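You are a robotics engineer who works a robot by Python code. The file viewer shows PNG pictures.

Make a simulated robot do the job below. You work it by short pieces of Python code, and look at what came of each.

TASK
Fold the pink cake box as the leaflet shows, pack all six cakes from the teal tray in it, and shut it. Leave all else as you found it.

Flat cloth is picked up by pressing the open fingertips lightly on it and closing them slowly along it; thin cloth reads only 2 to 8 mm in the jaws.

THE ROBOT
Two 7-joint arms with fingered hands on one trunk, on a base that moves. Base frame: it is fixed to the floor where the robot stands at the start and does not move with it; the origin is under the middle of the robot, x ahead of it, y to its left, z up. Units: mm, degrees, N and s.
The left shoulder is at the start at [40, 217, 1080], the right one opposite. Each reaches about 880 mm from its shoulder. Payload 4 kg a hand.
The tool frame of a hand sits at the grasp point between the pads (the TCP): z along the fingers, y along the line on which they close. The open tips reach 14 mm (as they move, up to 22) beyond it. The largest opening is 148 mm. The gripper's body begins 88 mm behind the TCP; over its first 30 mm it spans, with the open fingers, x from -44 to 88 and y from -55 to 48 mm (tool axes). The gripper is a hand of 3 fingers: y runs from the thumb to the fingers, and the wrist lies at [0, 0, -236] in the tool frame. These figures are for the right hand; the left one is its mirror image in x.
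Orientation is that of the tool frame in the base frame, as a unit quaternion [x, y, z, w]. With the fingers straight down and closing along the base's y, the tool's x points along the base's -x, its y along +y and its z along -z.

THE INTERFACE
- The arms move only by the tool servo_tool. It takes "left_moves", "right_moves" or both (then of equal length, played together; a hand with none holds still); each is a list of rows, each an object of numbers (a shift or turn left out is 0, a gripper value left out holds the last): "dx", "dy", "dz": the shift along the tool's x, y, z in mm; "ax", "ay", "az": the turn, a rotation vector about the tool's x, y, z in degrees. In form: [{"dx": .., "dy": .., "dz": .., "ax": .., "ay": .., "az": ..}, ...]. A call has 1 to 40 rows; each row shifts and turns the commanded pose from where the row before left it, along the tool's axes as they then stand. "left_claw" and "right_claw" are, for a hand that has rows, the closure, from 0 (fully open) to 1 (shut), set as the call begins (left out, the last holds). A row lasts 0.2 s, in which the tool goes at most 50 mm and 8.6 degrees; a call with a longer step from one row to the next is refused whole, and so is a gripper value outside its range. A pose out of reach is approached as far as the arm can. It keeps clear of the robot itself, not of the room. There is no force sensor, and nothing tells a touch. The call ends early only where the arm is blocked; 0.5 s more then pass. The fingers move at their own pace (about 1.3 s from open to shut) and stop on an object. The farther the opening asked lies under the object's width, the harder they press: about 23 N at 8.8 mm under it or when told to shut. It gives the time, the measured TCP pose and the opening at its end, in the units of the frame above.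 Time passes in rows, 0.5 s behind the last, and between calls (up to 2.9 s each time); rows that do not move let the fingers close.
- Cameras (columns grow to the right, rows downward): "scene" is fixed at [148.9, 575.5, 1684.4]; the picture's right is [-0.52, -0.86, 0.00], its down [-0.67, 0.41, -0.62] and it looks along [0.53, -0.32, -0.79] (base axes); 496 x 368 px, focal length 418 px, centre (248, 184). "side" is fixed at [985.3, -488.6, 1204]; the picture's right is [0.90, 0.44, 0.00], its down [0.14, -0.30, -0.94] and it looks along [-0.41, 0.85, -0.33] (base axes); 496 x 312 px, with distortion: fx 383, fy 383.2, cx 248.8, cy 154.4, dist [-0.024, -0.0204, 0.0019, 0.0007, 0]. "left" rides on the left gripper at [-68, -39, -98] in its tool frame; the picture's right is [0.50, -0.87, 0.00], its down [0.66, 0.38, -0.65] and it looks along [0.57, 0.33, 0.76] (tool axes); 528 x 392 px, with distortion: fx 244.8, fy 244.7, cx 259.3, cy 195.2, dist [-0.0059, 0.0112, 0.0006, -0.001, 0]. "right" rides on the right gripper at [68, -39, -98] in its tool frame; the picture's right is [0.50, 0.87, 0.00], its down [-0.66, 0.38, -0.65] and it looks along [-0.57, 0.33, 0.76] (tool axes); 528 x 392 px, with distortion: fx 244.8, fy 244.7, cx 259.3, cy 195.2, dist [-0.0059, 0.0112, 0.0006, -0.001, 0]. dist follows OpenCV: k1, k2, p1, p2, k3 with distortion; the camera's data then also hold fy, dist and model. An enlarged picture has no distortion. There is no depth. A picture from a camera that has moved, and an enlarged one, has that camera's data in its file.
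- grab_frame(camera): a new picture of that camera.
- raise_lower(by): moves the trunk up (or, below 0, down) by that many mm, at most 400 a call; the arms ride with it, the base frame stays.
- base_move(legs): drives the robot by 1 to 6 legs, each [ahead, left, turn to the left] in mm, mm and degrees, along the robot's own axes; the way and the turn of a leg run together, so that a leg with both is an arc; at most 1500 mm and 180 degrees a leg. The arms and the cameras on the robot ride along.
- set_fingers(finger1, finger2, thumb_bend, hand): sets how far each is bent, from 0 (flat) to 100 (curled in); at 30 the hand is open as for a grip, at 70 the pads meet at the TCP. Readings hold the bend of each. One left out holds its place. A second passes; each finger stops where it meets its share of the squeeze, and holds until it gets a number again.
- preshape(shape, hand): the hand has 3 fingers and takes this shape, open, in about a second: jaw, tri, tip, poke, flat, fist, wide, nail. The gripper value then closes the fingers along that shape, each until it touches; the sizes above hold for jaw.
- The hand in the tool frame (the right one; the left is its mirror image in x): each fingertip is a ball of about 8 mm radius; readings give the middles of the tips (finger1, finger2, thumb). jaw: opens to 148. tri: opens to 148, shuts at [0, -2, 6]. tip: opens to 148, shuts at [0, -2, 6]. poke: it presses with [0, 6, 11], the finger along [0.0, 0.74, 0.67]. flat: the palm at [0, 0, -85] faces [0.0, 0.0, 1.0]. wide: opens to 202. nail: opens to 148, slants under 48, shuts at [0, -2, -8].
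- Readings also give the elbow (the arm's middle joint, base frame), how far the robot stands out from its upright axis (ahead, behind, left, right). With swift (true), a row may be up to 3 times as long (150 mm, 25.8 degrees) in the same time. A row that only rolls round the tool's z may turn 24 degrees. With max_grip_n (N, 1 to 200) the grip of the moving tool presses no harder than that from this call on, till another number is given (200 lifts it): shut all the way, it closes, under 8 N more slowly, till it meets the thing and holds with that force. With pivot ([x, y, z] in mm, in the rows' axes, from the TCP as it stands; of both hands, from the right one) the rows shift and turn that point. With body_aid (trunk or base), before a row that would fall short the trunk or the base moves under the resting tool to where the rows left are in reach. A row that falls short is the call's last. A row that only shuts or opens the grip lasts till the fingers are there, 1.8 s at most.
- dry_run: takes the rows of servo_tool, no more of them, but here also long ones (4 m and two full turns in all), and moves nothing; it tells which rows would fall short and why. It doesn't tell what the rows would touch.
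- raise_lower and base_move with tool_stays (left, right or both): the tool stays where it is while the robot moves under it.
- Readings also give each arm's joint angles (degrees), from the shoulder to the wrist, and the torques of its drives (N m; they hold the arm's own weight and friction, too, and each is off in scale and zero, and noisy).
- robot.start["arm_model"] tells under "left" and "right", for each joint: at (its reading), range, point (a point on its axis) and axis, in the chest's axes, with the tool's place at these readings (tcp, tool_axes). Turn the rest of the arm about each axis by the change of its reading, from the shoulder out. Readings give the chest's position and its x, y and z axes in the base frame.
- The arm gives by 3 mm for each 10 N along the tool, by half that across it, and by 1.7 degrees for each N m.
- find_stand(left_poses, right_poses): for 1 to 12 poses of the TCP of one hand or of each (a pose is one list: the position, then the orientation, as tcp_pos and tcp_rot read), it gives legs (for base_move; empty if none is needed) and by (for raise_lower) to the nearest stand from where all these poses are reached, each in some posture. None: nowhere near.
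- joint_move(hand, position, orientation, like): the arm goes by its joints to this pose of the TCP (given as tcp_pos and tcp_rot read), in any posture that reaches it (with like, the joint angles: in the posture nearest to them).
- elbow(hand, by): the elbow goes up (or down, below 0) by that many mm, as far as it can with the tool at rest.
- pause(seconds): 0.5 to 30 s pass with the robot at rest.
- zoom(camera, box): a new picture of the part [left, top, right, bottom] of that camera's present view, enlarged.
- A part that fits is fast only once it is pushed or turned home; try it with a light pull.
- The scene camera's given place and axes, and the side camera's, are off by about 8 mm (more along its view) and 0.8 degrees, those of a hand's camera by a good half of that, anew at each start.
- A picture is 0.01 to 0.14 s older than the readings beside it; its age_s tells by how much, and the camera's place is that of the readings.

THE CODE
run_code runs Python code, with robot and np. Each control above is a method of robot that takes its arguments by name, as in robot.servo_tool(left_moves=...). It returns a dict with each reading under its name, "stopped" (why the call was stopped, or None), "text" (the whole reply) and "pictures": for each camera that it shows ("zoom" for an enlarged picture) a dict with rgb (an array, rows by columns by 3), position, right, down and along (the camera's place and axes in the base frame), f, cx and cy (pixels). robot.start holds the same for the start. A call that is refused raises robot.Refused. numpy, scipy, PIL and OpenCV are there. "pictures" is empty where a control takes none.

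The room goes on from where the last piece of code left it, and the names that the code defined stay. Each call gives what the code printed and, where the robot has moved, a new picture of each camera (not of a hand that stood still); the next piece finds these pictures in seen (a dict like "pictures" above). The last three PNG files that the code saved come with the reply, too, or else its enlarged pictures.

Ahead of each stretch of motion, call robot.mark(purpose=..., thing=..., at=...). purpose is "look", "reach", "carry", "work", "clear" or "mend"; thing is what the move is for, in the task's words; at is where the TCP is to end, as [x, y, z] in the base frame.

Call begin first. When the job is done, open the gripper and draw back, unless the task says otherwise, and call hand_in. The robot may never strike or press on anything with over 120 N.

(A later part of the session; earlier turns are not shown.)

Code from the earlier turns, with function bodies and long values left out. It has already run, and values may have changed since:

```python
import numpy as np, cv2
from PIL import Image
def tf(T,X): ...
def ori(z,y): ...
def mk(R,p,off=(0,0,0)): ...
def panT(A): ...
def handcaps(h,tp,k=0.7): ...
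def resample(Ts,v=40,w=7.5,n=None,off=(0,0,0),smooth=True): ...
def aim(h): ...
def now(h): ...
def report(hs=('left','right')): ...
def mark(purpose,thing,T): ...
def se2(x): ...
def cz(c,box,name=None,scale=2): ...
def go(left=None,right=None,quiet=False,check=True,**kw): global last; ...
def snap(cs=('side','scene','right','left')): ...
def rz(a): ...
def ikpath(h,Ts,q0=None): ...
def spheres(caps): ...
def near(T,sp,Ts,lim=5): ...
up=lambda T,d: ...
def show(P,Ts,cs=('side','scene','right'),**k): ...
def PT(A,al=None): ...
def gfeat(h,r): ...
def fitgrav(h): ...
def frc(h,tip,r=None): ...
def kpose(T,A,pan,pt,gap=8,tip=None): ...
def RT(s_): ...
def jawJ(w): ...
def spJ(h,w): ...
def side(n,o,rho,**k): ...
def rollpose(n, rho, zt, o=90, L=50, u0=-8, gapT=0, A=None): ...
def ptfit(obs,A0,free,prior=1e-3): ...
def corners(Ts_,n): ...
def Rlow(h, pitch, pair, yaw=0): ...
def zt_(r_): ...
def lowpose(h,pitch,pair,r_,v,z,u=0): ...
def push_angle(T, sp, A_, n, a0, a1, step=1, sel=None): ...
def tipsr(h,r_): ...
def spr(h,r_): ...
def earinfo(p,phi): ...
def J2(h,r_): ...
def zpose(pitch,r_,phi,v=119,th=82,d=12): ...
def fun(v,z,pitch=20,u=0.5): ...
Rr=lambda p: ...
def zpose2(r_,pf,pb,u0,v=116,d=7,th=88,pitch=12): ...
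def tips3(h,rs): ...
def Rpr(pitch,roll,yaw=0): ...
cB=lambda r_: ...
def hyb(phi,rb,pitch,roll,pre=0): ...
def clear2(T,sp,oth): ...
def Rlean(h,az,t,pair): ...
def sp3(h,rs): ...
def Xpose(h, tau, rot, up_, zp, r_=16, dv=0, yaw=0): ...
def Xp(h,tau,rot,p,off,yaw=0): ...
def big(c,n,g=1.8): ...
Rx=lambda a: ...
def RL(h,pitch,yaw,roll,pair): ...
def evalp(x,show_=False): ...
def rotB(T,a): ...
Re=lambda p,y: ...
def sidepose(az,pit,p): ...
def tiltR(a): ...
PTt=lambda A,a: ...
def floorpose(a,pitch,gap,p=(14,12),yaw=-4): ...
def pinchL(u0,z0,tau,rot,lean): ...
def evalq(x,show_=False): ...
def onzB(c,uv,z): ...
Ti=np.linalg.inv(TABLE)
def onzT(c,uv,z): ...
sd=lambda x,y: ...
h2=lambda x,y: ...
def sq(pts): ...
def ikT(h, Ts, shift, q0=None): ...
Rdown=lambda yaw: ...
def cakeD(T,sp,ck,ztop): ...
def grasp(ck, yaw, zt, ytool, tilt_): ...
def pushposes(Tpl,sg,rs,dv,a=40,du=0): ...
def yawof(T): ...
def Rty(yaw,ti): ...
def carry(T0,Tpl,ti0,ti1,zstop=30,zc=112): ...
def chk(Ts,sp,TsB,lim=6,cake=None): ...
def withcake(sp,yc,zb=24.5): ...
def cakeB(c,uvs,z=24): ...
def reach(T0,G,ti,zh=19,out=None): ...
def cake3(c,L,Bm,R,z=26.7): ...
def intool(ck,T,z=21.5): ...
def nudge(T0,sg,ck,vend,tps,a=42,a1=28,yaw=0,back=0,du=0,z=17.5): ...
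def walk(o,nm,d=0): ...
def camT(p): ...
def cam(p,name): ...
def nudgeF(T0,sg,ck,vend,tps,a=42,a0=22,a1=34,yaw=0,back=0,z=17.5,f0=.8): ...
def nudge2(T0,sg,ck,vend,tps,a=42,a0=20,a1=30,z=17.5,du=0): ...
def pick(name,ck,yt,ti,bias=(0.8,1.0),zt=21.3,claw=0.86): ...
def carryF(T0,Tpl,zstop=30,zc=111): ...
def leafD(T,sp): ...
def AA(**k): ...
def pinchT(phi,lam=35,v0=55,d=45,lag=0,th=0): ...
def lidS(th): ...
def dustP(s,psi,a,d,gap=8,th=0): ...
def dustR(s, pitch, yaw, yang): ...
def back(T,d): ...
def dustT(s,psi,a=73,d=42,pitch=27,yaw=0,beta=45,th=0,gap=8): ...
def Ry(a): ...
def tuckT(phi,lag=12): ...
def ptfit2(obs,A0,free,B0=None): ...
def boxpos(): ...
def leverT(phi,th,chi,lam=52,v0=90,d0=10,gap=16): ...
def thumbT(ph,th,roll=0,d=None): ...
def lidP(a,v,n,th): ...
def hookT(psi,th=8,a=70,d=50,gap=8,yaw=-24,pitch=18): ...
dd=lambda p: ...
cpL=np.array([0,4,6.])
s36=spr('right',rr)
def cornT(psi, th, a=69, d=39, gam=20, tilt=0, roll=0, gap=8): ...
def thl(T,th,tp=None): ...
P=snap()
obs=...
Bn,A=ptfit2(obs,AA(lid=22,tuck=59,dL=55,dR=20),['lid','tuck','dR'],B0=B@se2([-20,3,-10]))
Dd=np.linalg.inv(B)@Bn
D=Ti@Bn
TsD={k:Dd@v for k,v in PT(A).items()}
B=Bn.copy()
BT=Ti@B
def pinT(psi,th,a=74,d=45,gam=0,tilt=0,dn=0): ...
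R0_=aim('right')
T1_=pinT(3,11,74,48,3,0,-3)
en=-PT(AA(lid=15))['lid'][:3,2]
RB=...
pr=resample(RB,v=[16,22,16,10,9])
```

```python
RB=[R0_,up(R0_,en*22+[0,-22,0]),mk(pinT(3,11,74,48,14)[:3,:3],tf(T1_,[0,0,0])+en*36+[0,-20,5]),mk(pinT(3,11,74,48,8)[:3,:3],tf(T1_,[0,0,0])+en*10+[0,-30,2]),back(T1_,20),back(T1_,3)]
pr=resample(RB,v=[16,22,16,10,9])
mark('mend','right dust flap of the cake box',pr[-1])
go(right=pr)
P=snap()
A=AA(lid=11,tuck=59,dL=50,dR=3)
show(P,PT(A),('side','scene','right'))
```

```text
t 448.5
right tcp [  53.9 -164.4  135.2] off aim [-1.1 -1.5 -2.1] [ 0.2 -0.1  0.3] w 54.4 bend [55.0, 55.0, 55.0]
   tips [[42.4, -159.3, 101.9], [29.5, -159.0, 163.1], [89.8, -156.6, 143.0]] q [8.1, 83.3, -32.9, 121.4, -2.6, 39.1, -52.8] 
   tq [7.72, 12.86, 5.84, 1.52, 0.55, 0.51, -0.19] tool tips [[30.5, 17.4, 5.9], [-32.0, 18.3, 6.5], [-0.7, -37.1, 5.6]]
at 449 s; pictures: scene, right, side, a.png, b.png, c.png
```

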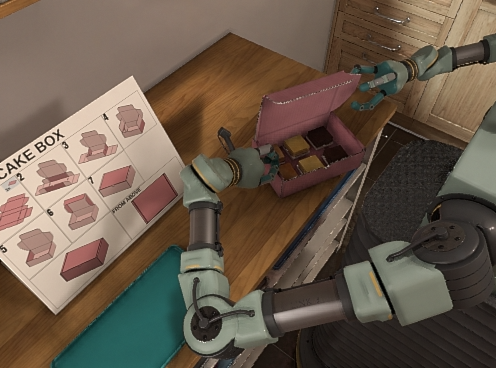

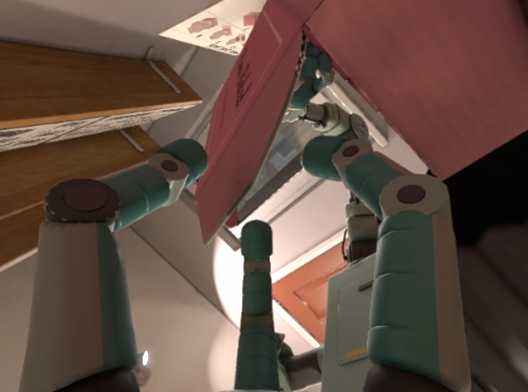

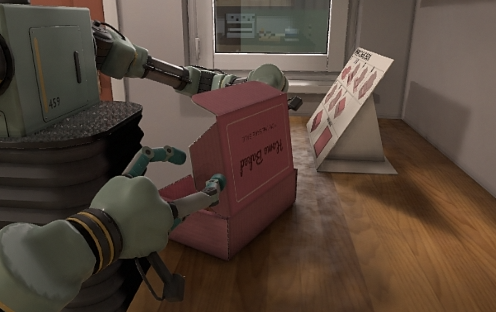

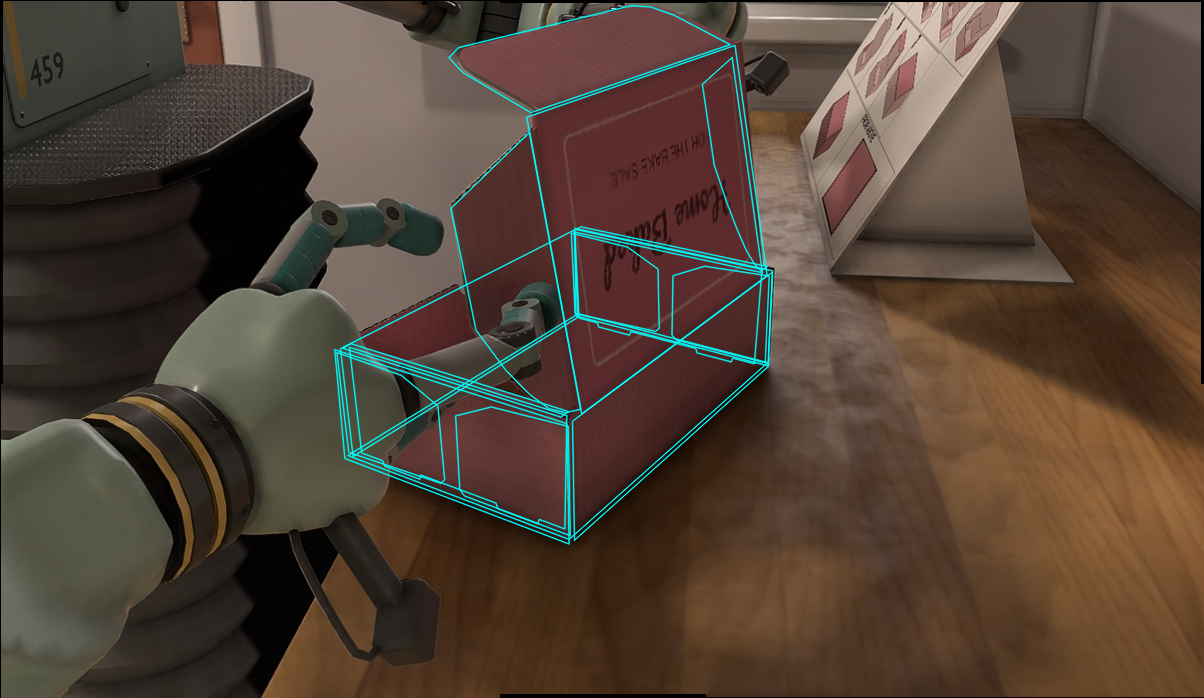

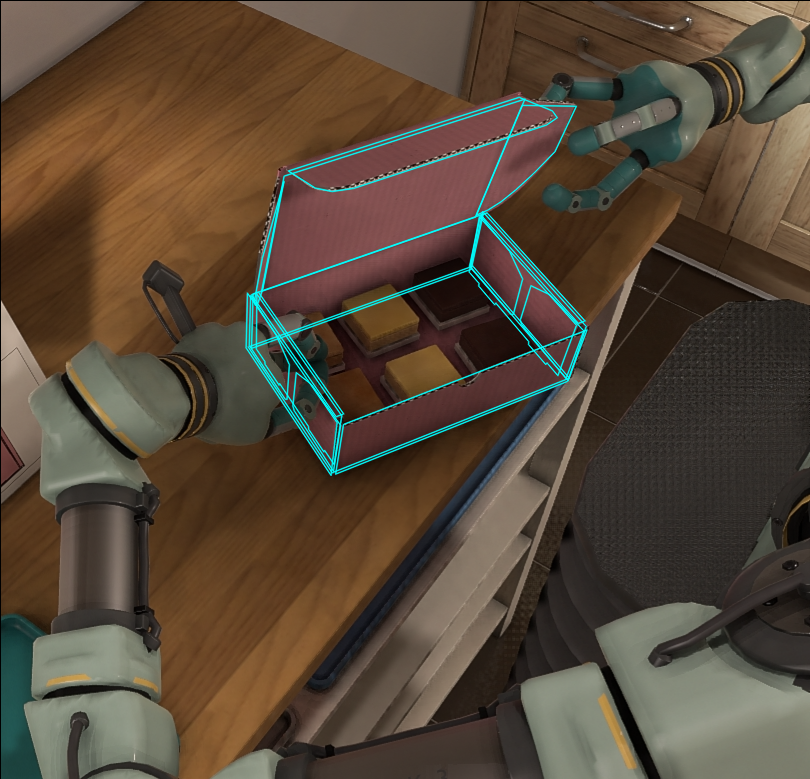

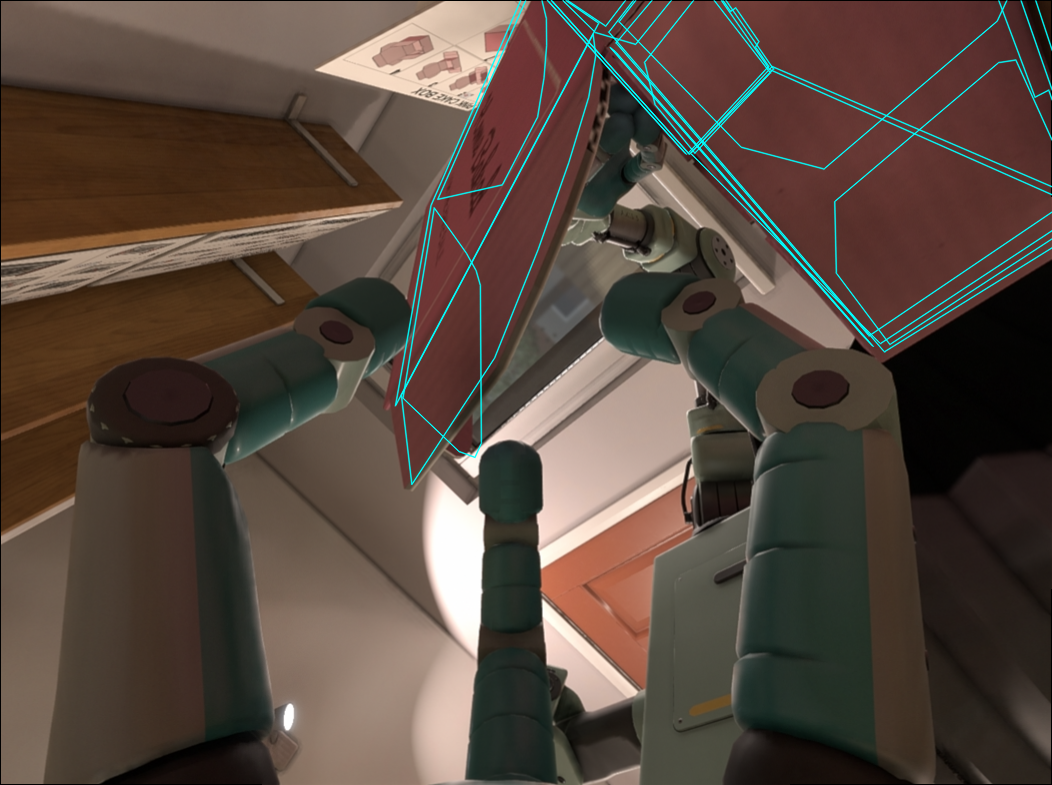

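```python
Tp=up(pinT(4.5,10,76,44,1,0,0),[1.0,1.5,2.0])
mark('mend','right dust flap of the cake box',Tp)
pr=resample([aim('right'),Tp],v=6)
go(right=pr+[Tp]*4,right_claw=1.0,max_grip_n=12)
print(frc('right',np.array([0,-2,6.])))
P=snap()
A=AA(lid=10,tuck=59,dL=50,dR=4)
show(P,PT(A),('side','scene','right'))
```

```text
t 450.5
right tcp [  57.5 -156.3  142. ] off aim [-1.  -2.   0.1] [ 0.2 -0.1  0.2] w 3.8 bend [68.0, 69.0, 69.0]
   tips [[52.7, -150.3, 132.4], [50.1, -148.9, 149.1], [69.6, -149.7, 143.5]] q [8.3, 82.5, -32.1, 123.1, 0.2, 34.5, -51.4] 
   tq [7.81, 12.79, 5.87, 1.55, 0.56, 0.43, -0.1] tool tips [[8.7, 6.3, 6.1], [-8.2, 5.9, 7.6], [0.7, -12.3, 6.4]]
[-0.6 -1.4  0.2]
at 450 s; pictures: scene, right, side, a.png, b.png, c.png
```

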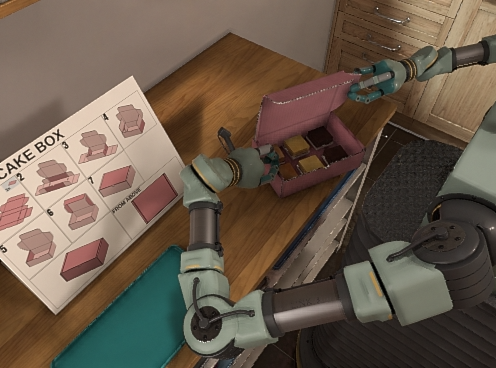

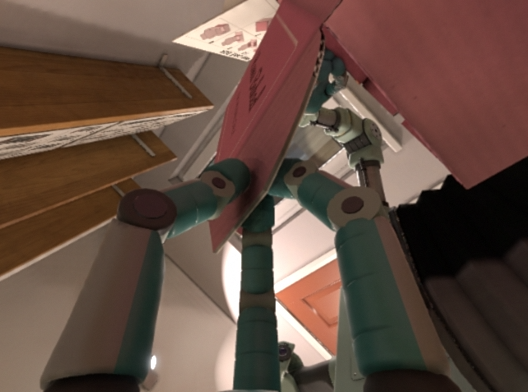

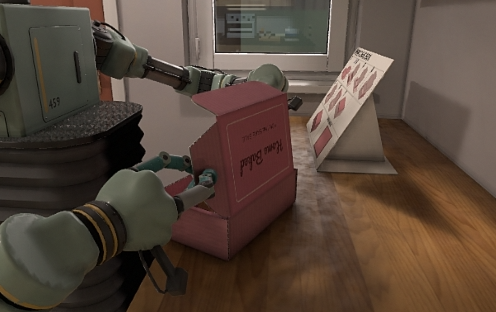

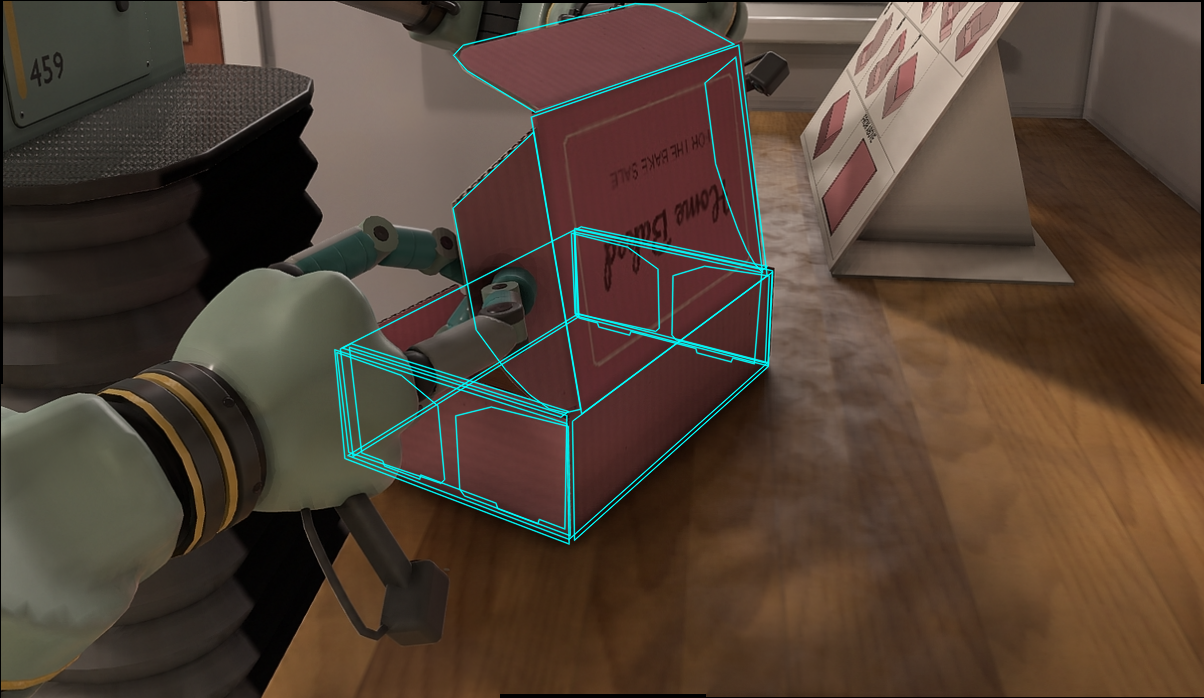

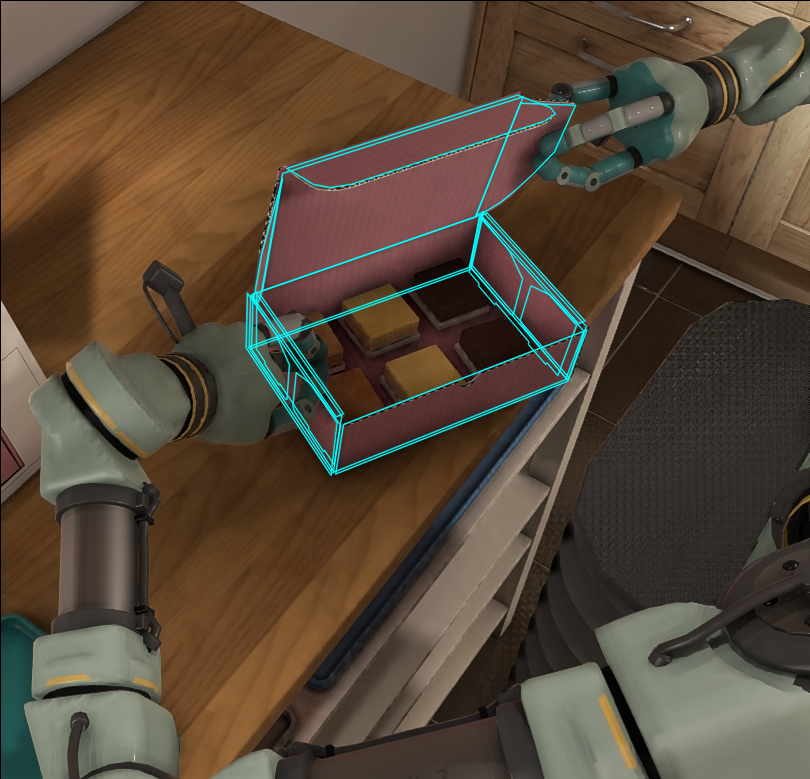

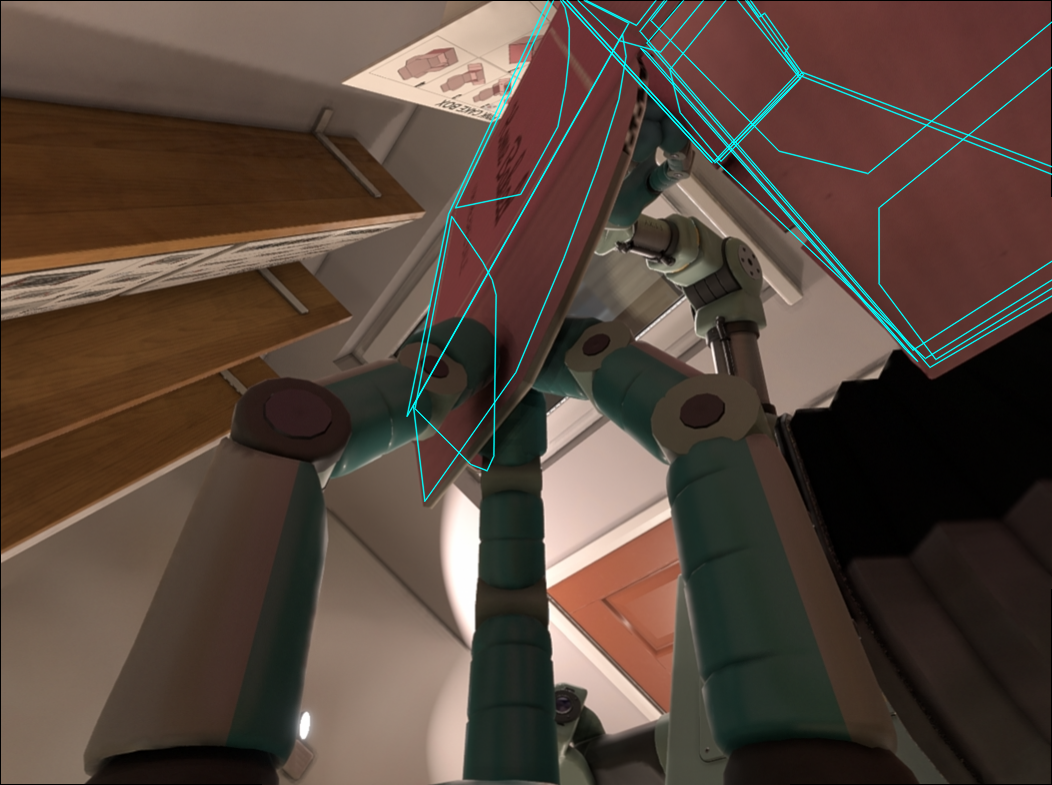

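```python
pin=np.array([-20.,112,0])
def rotB(b): 
    Rz=mk(rz(b),[0,0,0]); return mk(np.eye(3),pin)@Rz@mk(np.eye(3),-pin)
offR=np.array([1.0,1.5,1.0])
Ts=[aim('right')]+[rotB(b)@up(pinT(ps,th,76,44,g),offR) for b,ps,th,g in [(2,2,6,0),(10,2,4,-2),(19,2,4,-4)]]
Dn=BT@rotB(19); print(Dn[:2,3],np.degrees(np.arctan2(Dn[1,0],Dn[0,0])))
pr=resample(Ts,v=9,off=[0,-2,6]); print(len(pr)); print(ikpath('right',pr[::3]))
mark('mend','pink cake box, drawn back from the table edge',pr[-1])
go(right=pr)
print(frc('right',np.array([0,-2,6.])),frc('left',cpL))
P=snap()
A=AA(lid=4,tuck=59,dL=50,dR=2)
show(P,{k:rotB(19)@v for k,v in PT(A).items()},('side','scene','right'))
```

```text
[-17.71 -24.5 ] -7.933348203438956
13
[[ 10.  82. -34. 122.  -2.  34. -48.   0.]
 [ 21.  78. -40. 116. -12.  40. -35.   0.]
 [ 31.  73. -45. 108. -22.  48. -28.   0.]
 [ 39.  68. -49.  99. -30.  57. -25.   0.]
 [ 46.  62. -52.  89. -36.  67. -25.   0.]]
t 453.4
right tcp [ 149.  -113.6  142.3] off aim [-0.7 -2.4 -0.2] [-0.2  0.1  0.3] w 3.3 bend [71.0, 71.0, 68.0]
   tips [[143.7, -109.8, 137.2], [143.2, -109.9, 147.4], [156.7, -105.3, 143.7]] q [43.8, 62.4, -49.4, 90.7, -36.6, 67.0, -24.5] 
   tq [14.85, 8.42, 7.36, 1.1, 1.13, 0.18, -0.1] tool tips [[4.8, 4.4, 5.1], [-5.4, 4.3, 5.1], [-0.7, -9.7, 6.0]]
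[-1.7 -1.1 -1.5] [-0.4  1.1 14.2]
at 453 s; pictures: scene, right, side, a.png, b.png, c.png
```

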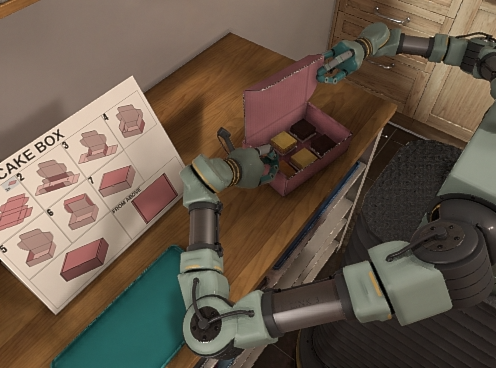

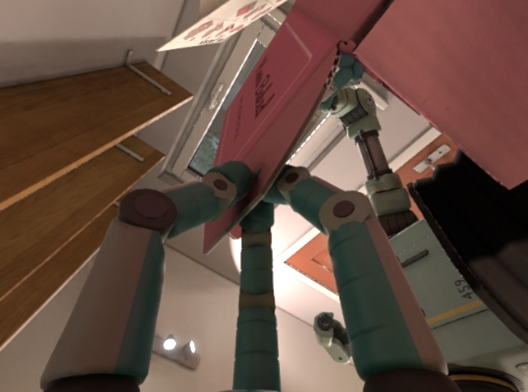

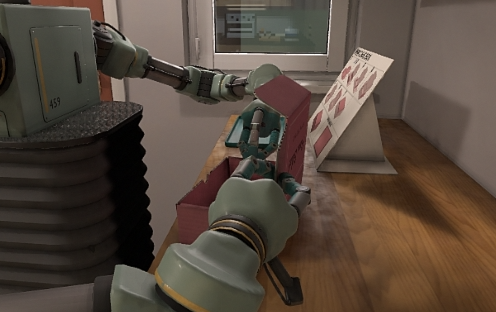

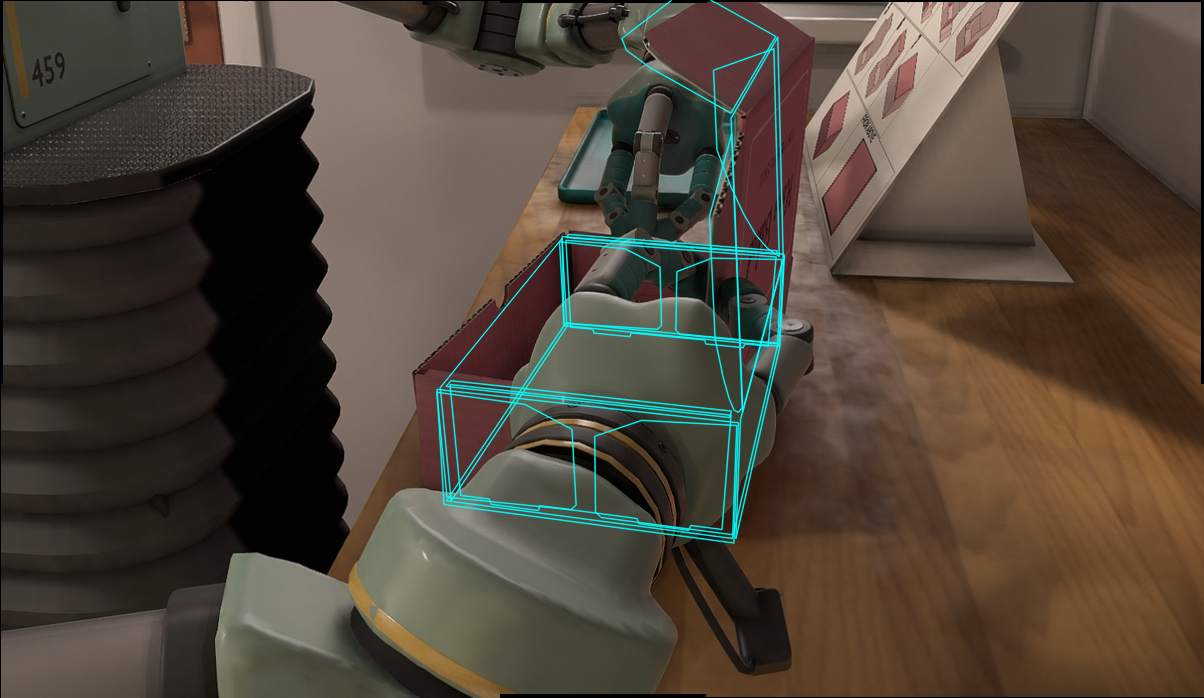

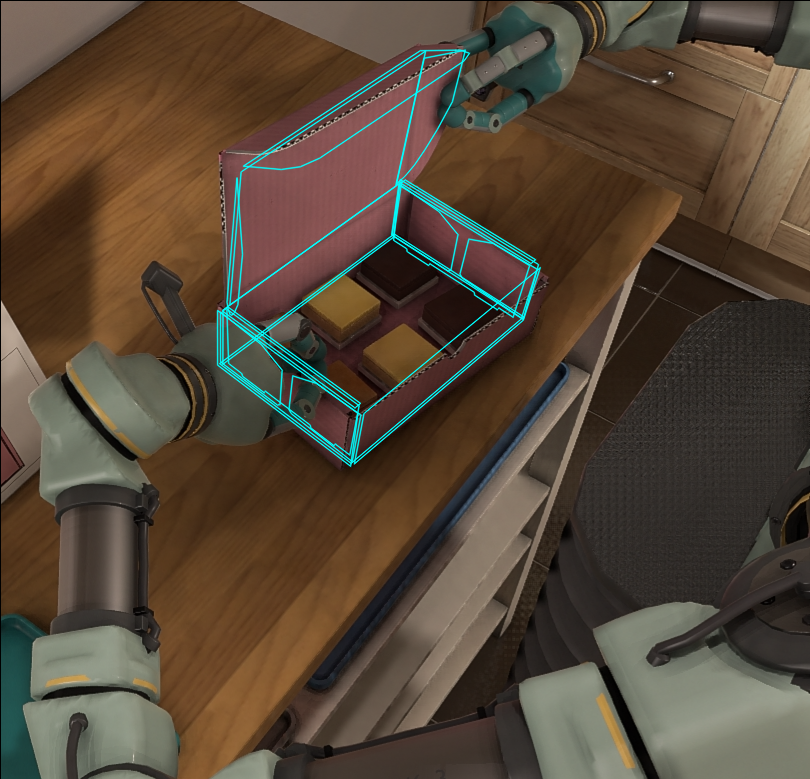

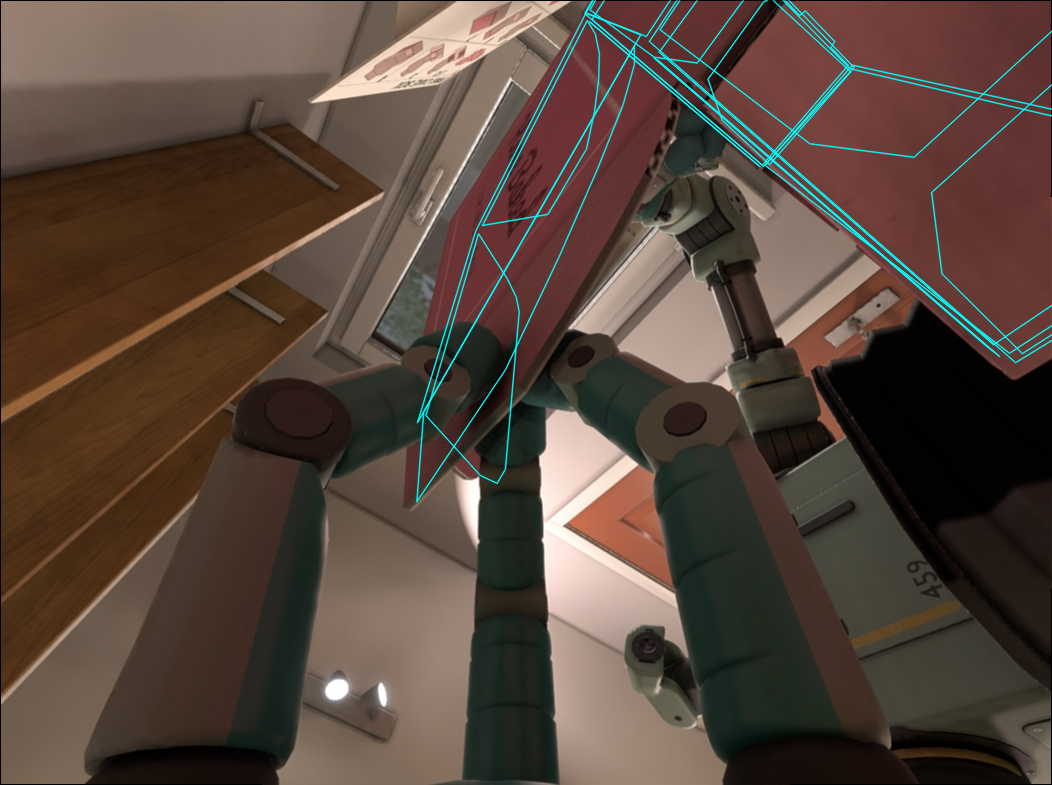

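```python
for n,c in zip('abc',('side','scene','right')): Image.fromarray(P[c]['rgb']).save(n+'.png')
```

```text
at 453 s; pictures: a.png, b.png, c.png
```

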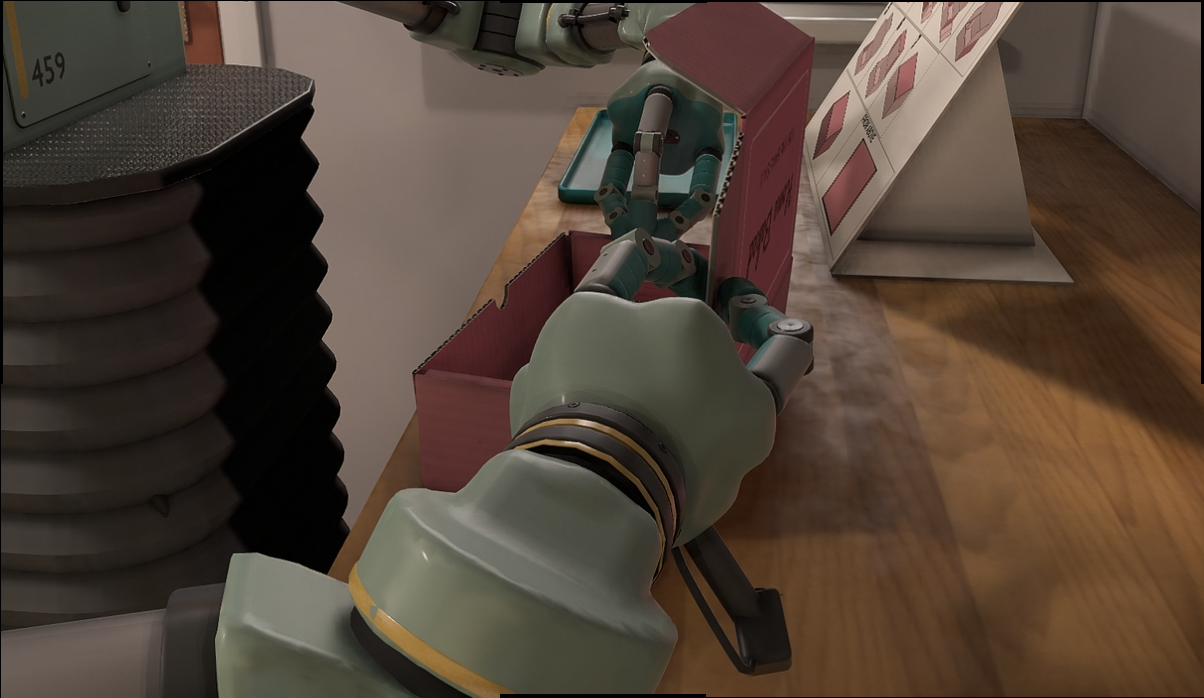

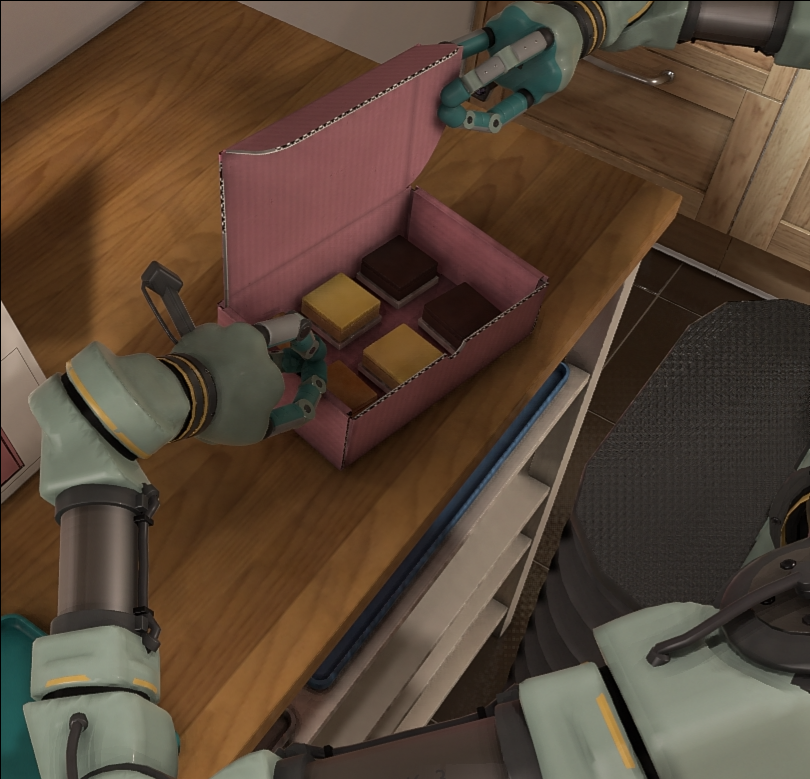

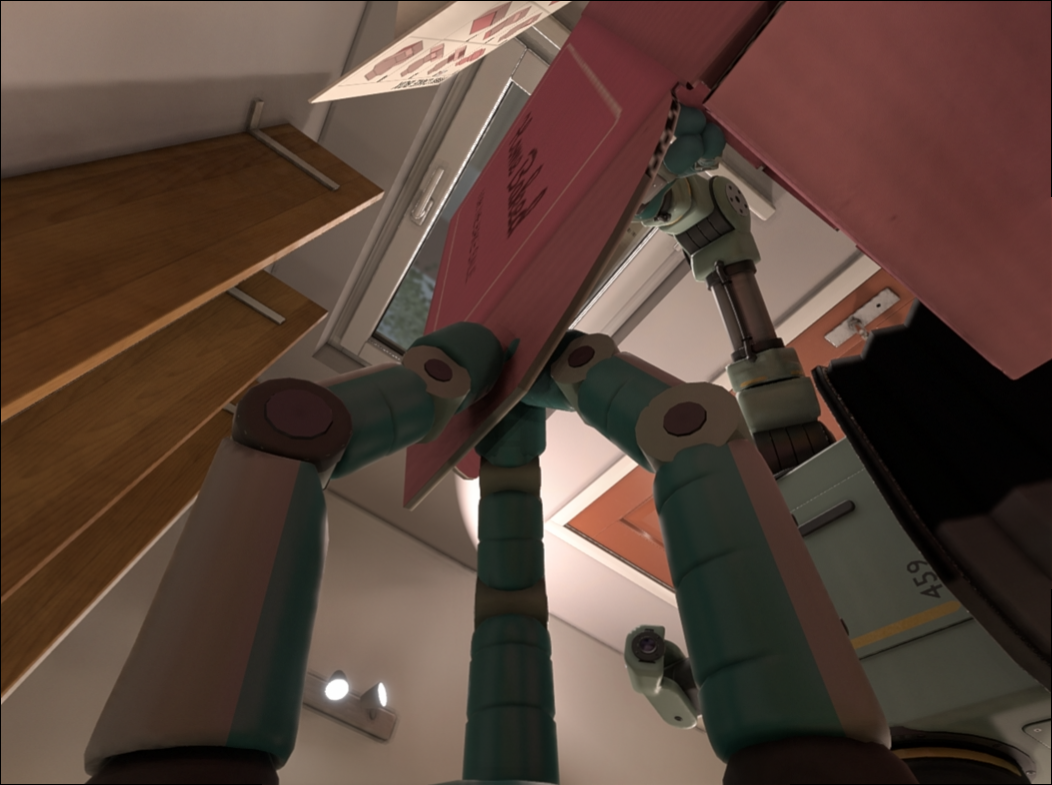

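```python
obs=[(P['side'],'front',(-143,-114),(416,374)),(P['side'],'front',(-143,114),(567,233)),(P['side'],'lid',(291,-106),(745,113)),(P['side'],'lid',(291,106),(812,38)),(P['side'],'dR',(264,-164),(716,213)),(P['side'],'back',(143.5,114),(791,257)),
(P['scene'],'front',(-143,114),(349,419)),(P['scene'],'front',(-76,114),(342,466)),(P['scene'],'front',(-143,-114),(548,281)),(P['scene'],'lid',(291,106),(222,152)),(P['scene'],'back',(143.5,114),(219,306)),(P['scene'],'back',(143.5,-114),(413,187)),(P['scene'],'dR',(264,-164),(461,46)),
(P['right'],'dR',(264,-164),(409,507)),(P['right'],'lid',(291,106),(452,218)),(P['right'],'back',(143.5,-114),(699,92))]
Bn,A=ptfit2(obs,AA(lid=-3,tuck=59,dL=50,dR=5),['lid','dR'],B0=B@rotB(14))
Dd=np.linalg.inv(B)@Bn; D=Ti@Bn; print('table',D[:2,3].round(1),np.degrees(np.arctan2(D[1,0],D[0,0])))
print('corners',tf(D,[[-77,-118,0],[77,-118,0],[-77,118,0],[77,118,0]]).round(0))
B=Bn.copy(); BT=Ti@B; TB=np.linalg.inv(BT)
report()
pp=tf(now('right'),[0,-2,6]); print('pinch in flap',tf(np.linalg.inv(PT(A)['dR']),pp)-[143.5,-106,0])
show(P,PT(A),('side','scene','right'))
```

```text
dB [3.8 5.8 0.5] {'lid': -3.7, 'dR': -4.5} res [[1.9, 0.7], [1.2, 0.7], [-2.2, 3.2], [-0.4, 0.9], [-0.4, 2.4], [-3.0, -0.1], [1.2, -1.7], [-0.2, 0.8], [-2.6, 0.4], [-0.8, 2.1], [1.6, -0.2], [0.8, 1.0], [0.7, 0.2], [-0.5, -1.0], [-1.2, -0.6], [0.2, -2.7]]
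table [-22.7 -19.6] -12.420268704318719
corners [[-123. -118.    0.]
 [  27. -151.    0.]
 [ -72.  112.    0.]
 [  78.   79.    0.]]
left tcp [-24.1 113.4  76.2] off aim [ 0.2 -0.3  8.3] [-0.2 -0.2  0.2] w 0.0 bend [72.0, 72.0, 70.0]
   tips [[-18.6, 109.7, 74.9], [-28.4, 108.5, 74.6], [-23.5, 101.8, 80.5]] q [56.7, 45.0, -57.8, 104.5, -85.3, 71.2, -73.2] 
   tq [7.79, 5.19, 1.71, 0.56, -1.69, 0.58, -0.04] tool tips [[-5.1, -1.0, 4.4], [4.8, -0.8, 4.6], [0.6, -9.5, 7.9]]
right tcp [  84.2 -154.4  142.3] off aim [-1.3 -2.1 -0.2] [-0.1  0.2  0.3] w 3.3 bend [71.0, 71.0, 68.0]
   tips [[80.1, -149.3, 137.2], [79.5, -149.3, 147.4], [93.8, -148.2, 143.7]] q [43.8, 62.4, -49.4, 90.7, -36.6, 67.0, -24.5] 
   tq [14.85, 8.42, 7.36, 1.1, 1.13, 0.18, -0.1] tool tips [[4.8, 4.4, 5.1], [-5.4, 4.3, 5.1], [-0.7, -9.7, 6.0]]
pinch in flap [ 76.96 -42.62  -3.36]
at 453 s; pictures: a.png, b.png, c.png
```

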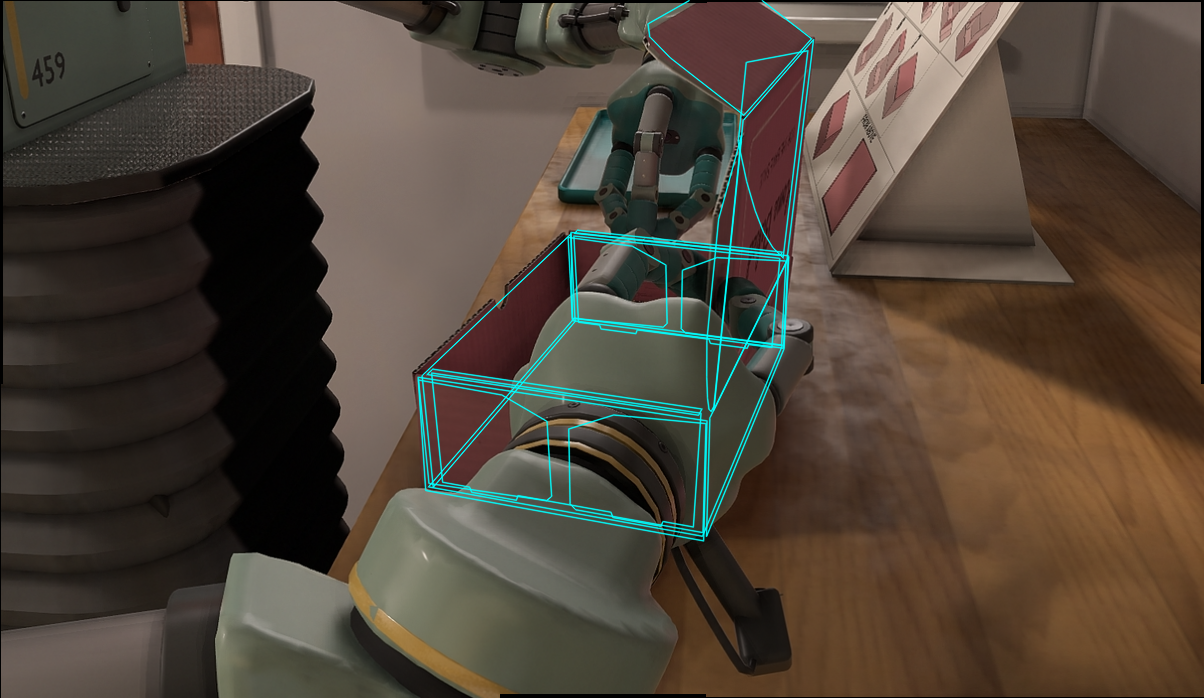

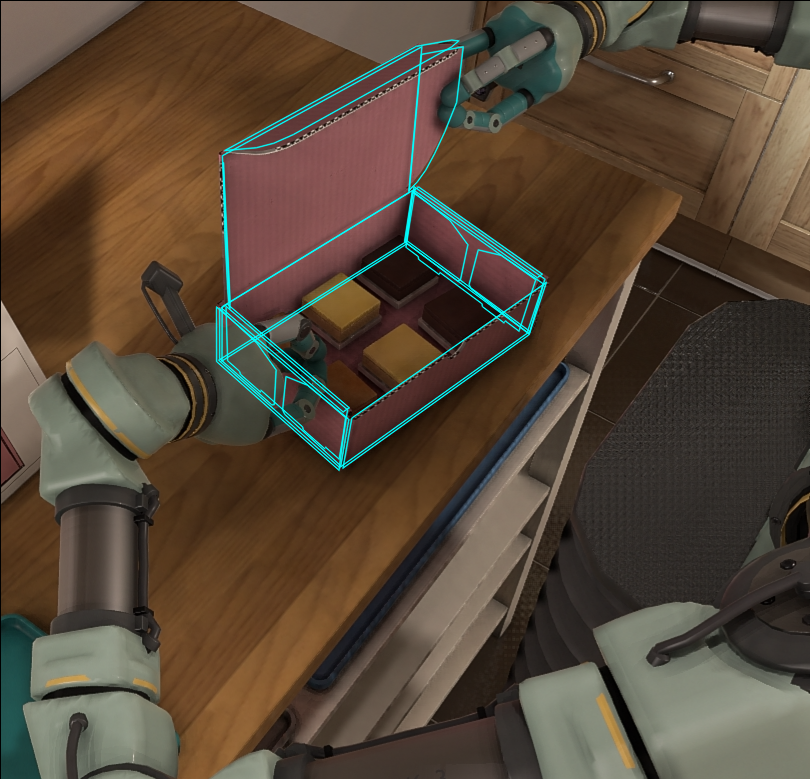

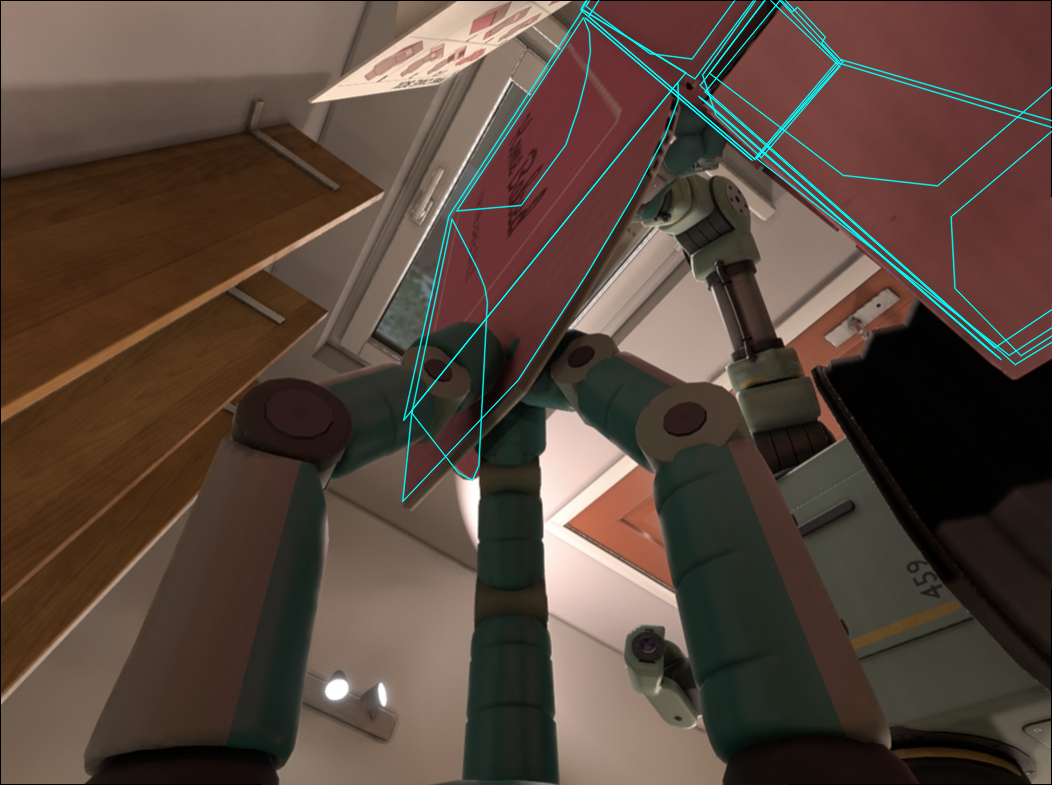

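```python
offR=np.array([1.0,2.0,0.5])
keys=[(4,7,42.5,-3),(14,15,41,-8),(28,16,40,-15),(42,14.5,40,-22),(57,12.5,40,-29)]
Ts=[aim('right')]+[up(pinT(ps,th,77,d,g),offR) for ps,th,d,g in keys]
sP=spheres(handcaps('right',np.array([[6,5,6],[-6,5,6],[0,-11,6.]]),0.55))
for (ps,th,d,g),T in zip(keys,Ts[1:]): print(ps,tf(T,[0,-2,6]).round(1),near(up(T,-offR),sP,PT(AA(lid=th,tuck=59,dL=50,dR=ps)),3))
pr=resample(Ts,v=6,off=[0,-2,6]); print(len(pr)); print(ikpath('right',pr[::2]+pr[-1:]))
```

```text
4 [  64.7 -146.4  142.6] {('f0m', 'dR'): 1.4, ('f0t', 'dR'): -3.7, ('f1m', 'dR'): 1.1, ('f1t', 'dR'): -3.7, ('f2t', 'dR'): -0.5}
14 [  47.5 -143.8  138.3] {('f0m', 'dR'): 0.0, ('f0t', 'dR'): -3.7, ('f1m', 'dR'): -0.2, ('f1t', 'dR'): -3.7, ('f2t', 'dR'): -0.5}
28 [  37.7 -139.3  135.3] {('f0m', 'dR'): -1.9, ('f0t', 'dR'): -3.8, ('f1m', 'dR'): -2.1, ('f1t', 'dR'): -3.8, ('f2t', 'dR'): -0.7}
42 [  31.8 -133.7  134.3] {('f0m', 'dR'): -3.6, ('f0t', 'dR'): -4.0, ('f1m', 'dR'): -4.2, ('f1t', 'dR'): -4.0, ('f2t', 'dR'): -1.0}
57 [  27.6 -125.8  134.4] {('f0m', 'dR'): -5.4, ('f0t', 'dR'): -4.7, ('f1m', 'dR'): -6.8, ('f1t', 'dR'): -4.8, ('f2t', 'dR'): -1.6}
13
[[ 44.  61. -50.  90. -37.  67. -24.   0.]
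 [ 41.  64. -48.  95. -35.  62. -25.   0.]
 [ 38.  66. -46.  99. -32.  57. -26.   0.]
 [ 32.  67. -43. 104. -28.  50. -32.   0.]
 [ 23.  68. -37. 110. -23.  41. -37.   0.]
 [ 11.  67. -28. 119. -16.  25. -38.   0.]
 [  3.  62. -22. 128. -12.   8. -35.   0.]
 [  3.  62. -22. 128. -12.   8. -35.   0.]]
at 453 s; pictures: none, as the robot has not moved
```

```python
keys=[(4,7,42.5,-3),(14,15,41,-8),(28,16,40,-16),(43,14.5,40,-24)]
Ts=[aim('right')]+[up(pinT(ps,th,77,d,g),offR) for ps,th,d,g in keys]
pr=resample(Ts,v=6,off=[0,-2,6])
mark('work','right dust flap of the cake box',pr[-1])
go(right=pr)
print(frc('right',np.array([0,-2,6.])),frc('left',cpL))
P=snap()
A=AA(lid=14.5,tuck=59,dL=50,dR=41)
show(P,PT(A),('side','scene','right'))
```

```text
t 456.2
right tcp [  27.7 -141.9  133.9] off aim [ 0.5 -4.   0.8] [-0.1 -0.3 -0.1] w 4.1 bend [71.0, 71.0, 68.0]
   tips [[27.2, -135.6, 128.1], [24.5, -135.5, 138.7], [38.0, -140.7, 137.3]] q [6.0, 66.8, -24.8, 123.0, -6.4, 18.9, -45.2] 
   tq [7.16, 9.97, 5.08, 4.35, 0.35, 0.91, -0.04] tool tips [[5.5, 4.4, 5.0], [-5.4, 4.3, 5.1], [-0.6, -9.4, 5.5]]
[ 1.  -5.9  0.5] [-0.6  3.4 14.8]
at 456 s; pictures: scene, right, side, a.png, b.png, c.png
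```

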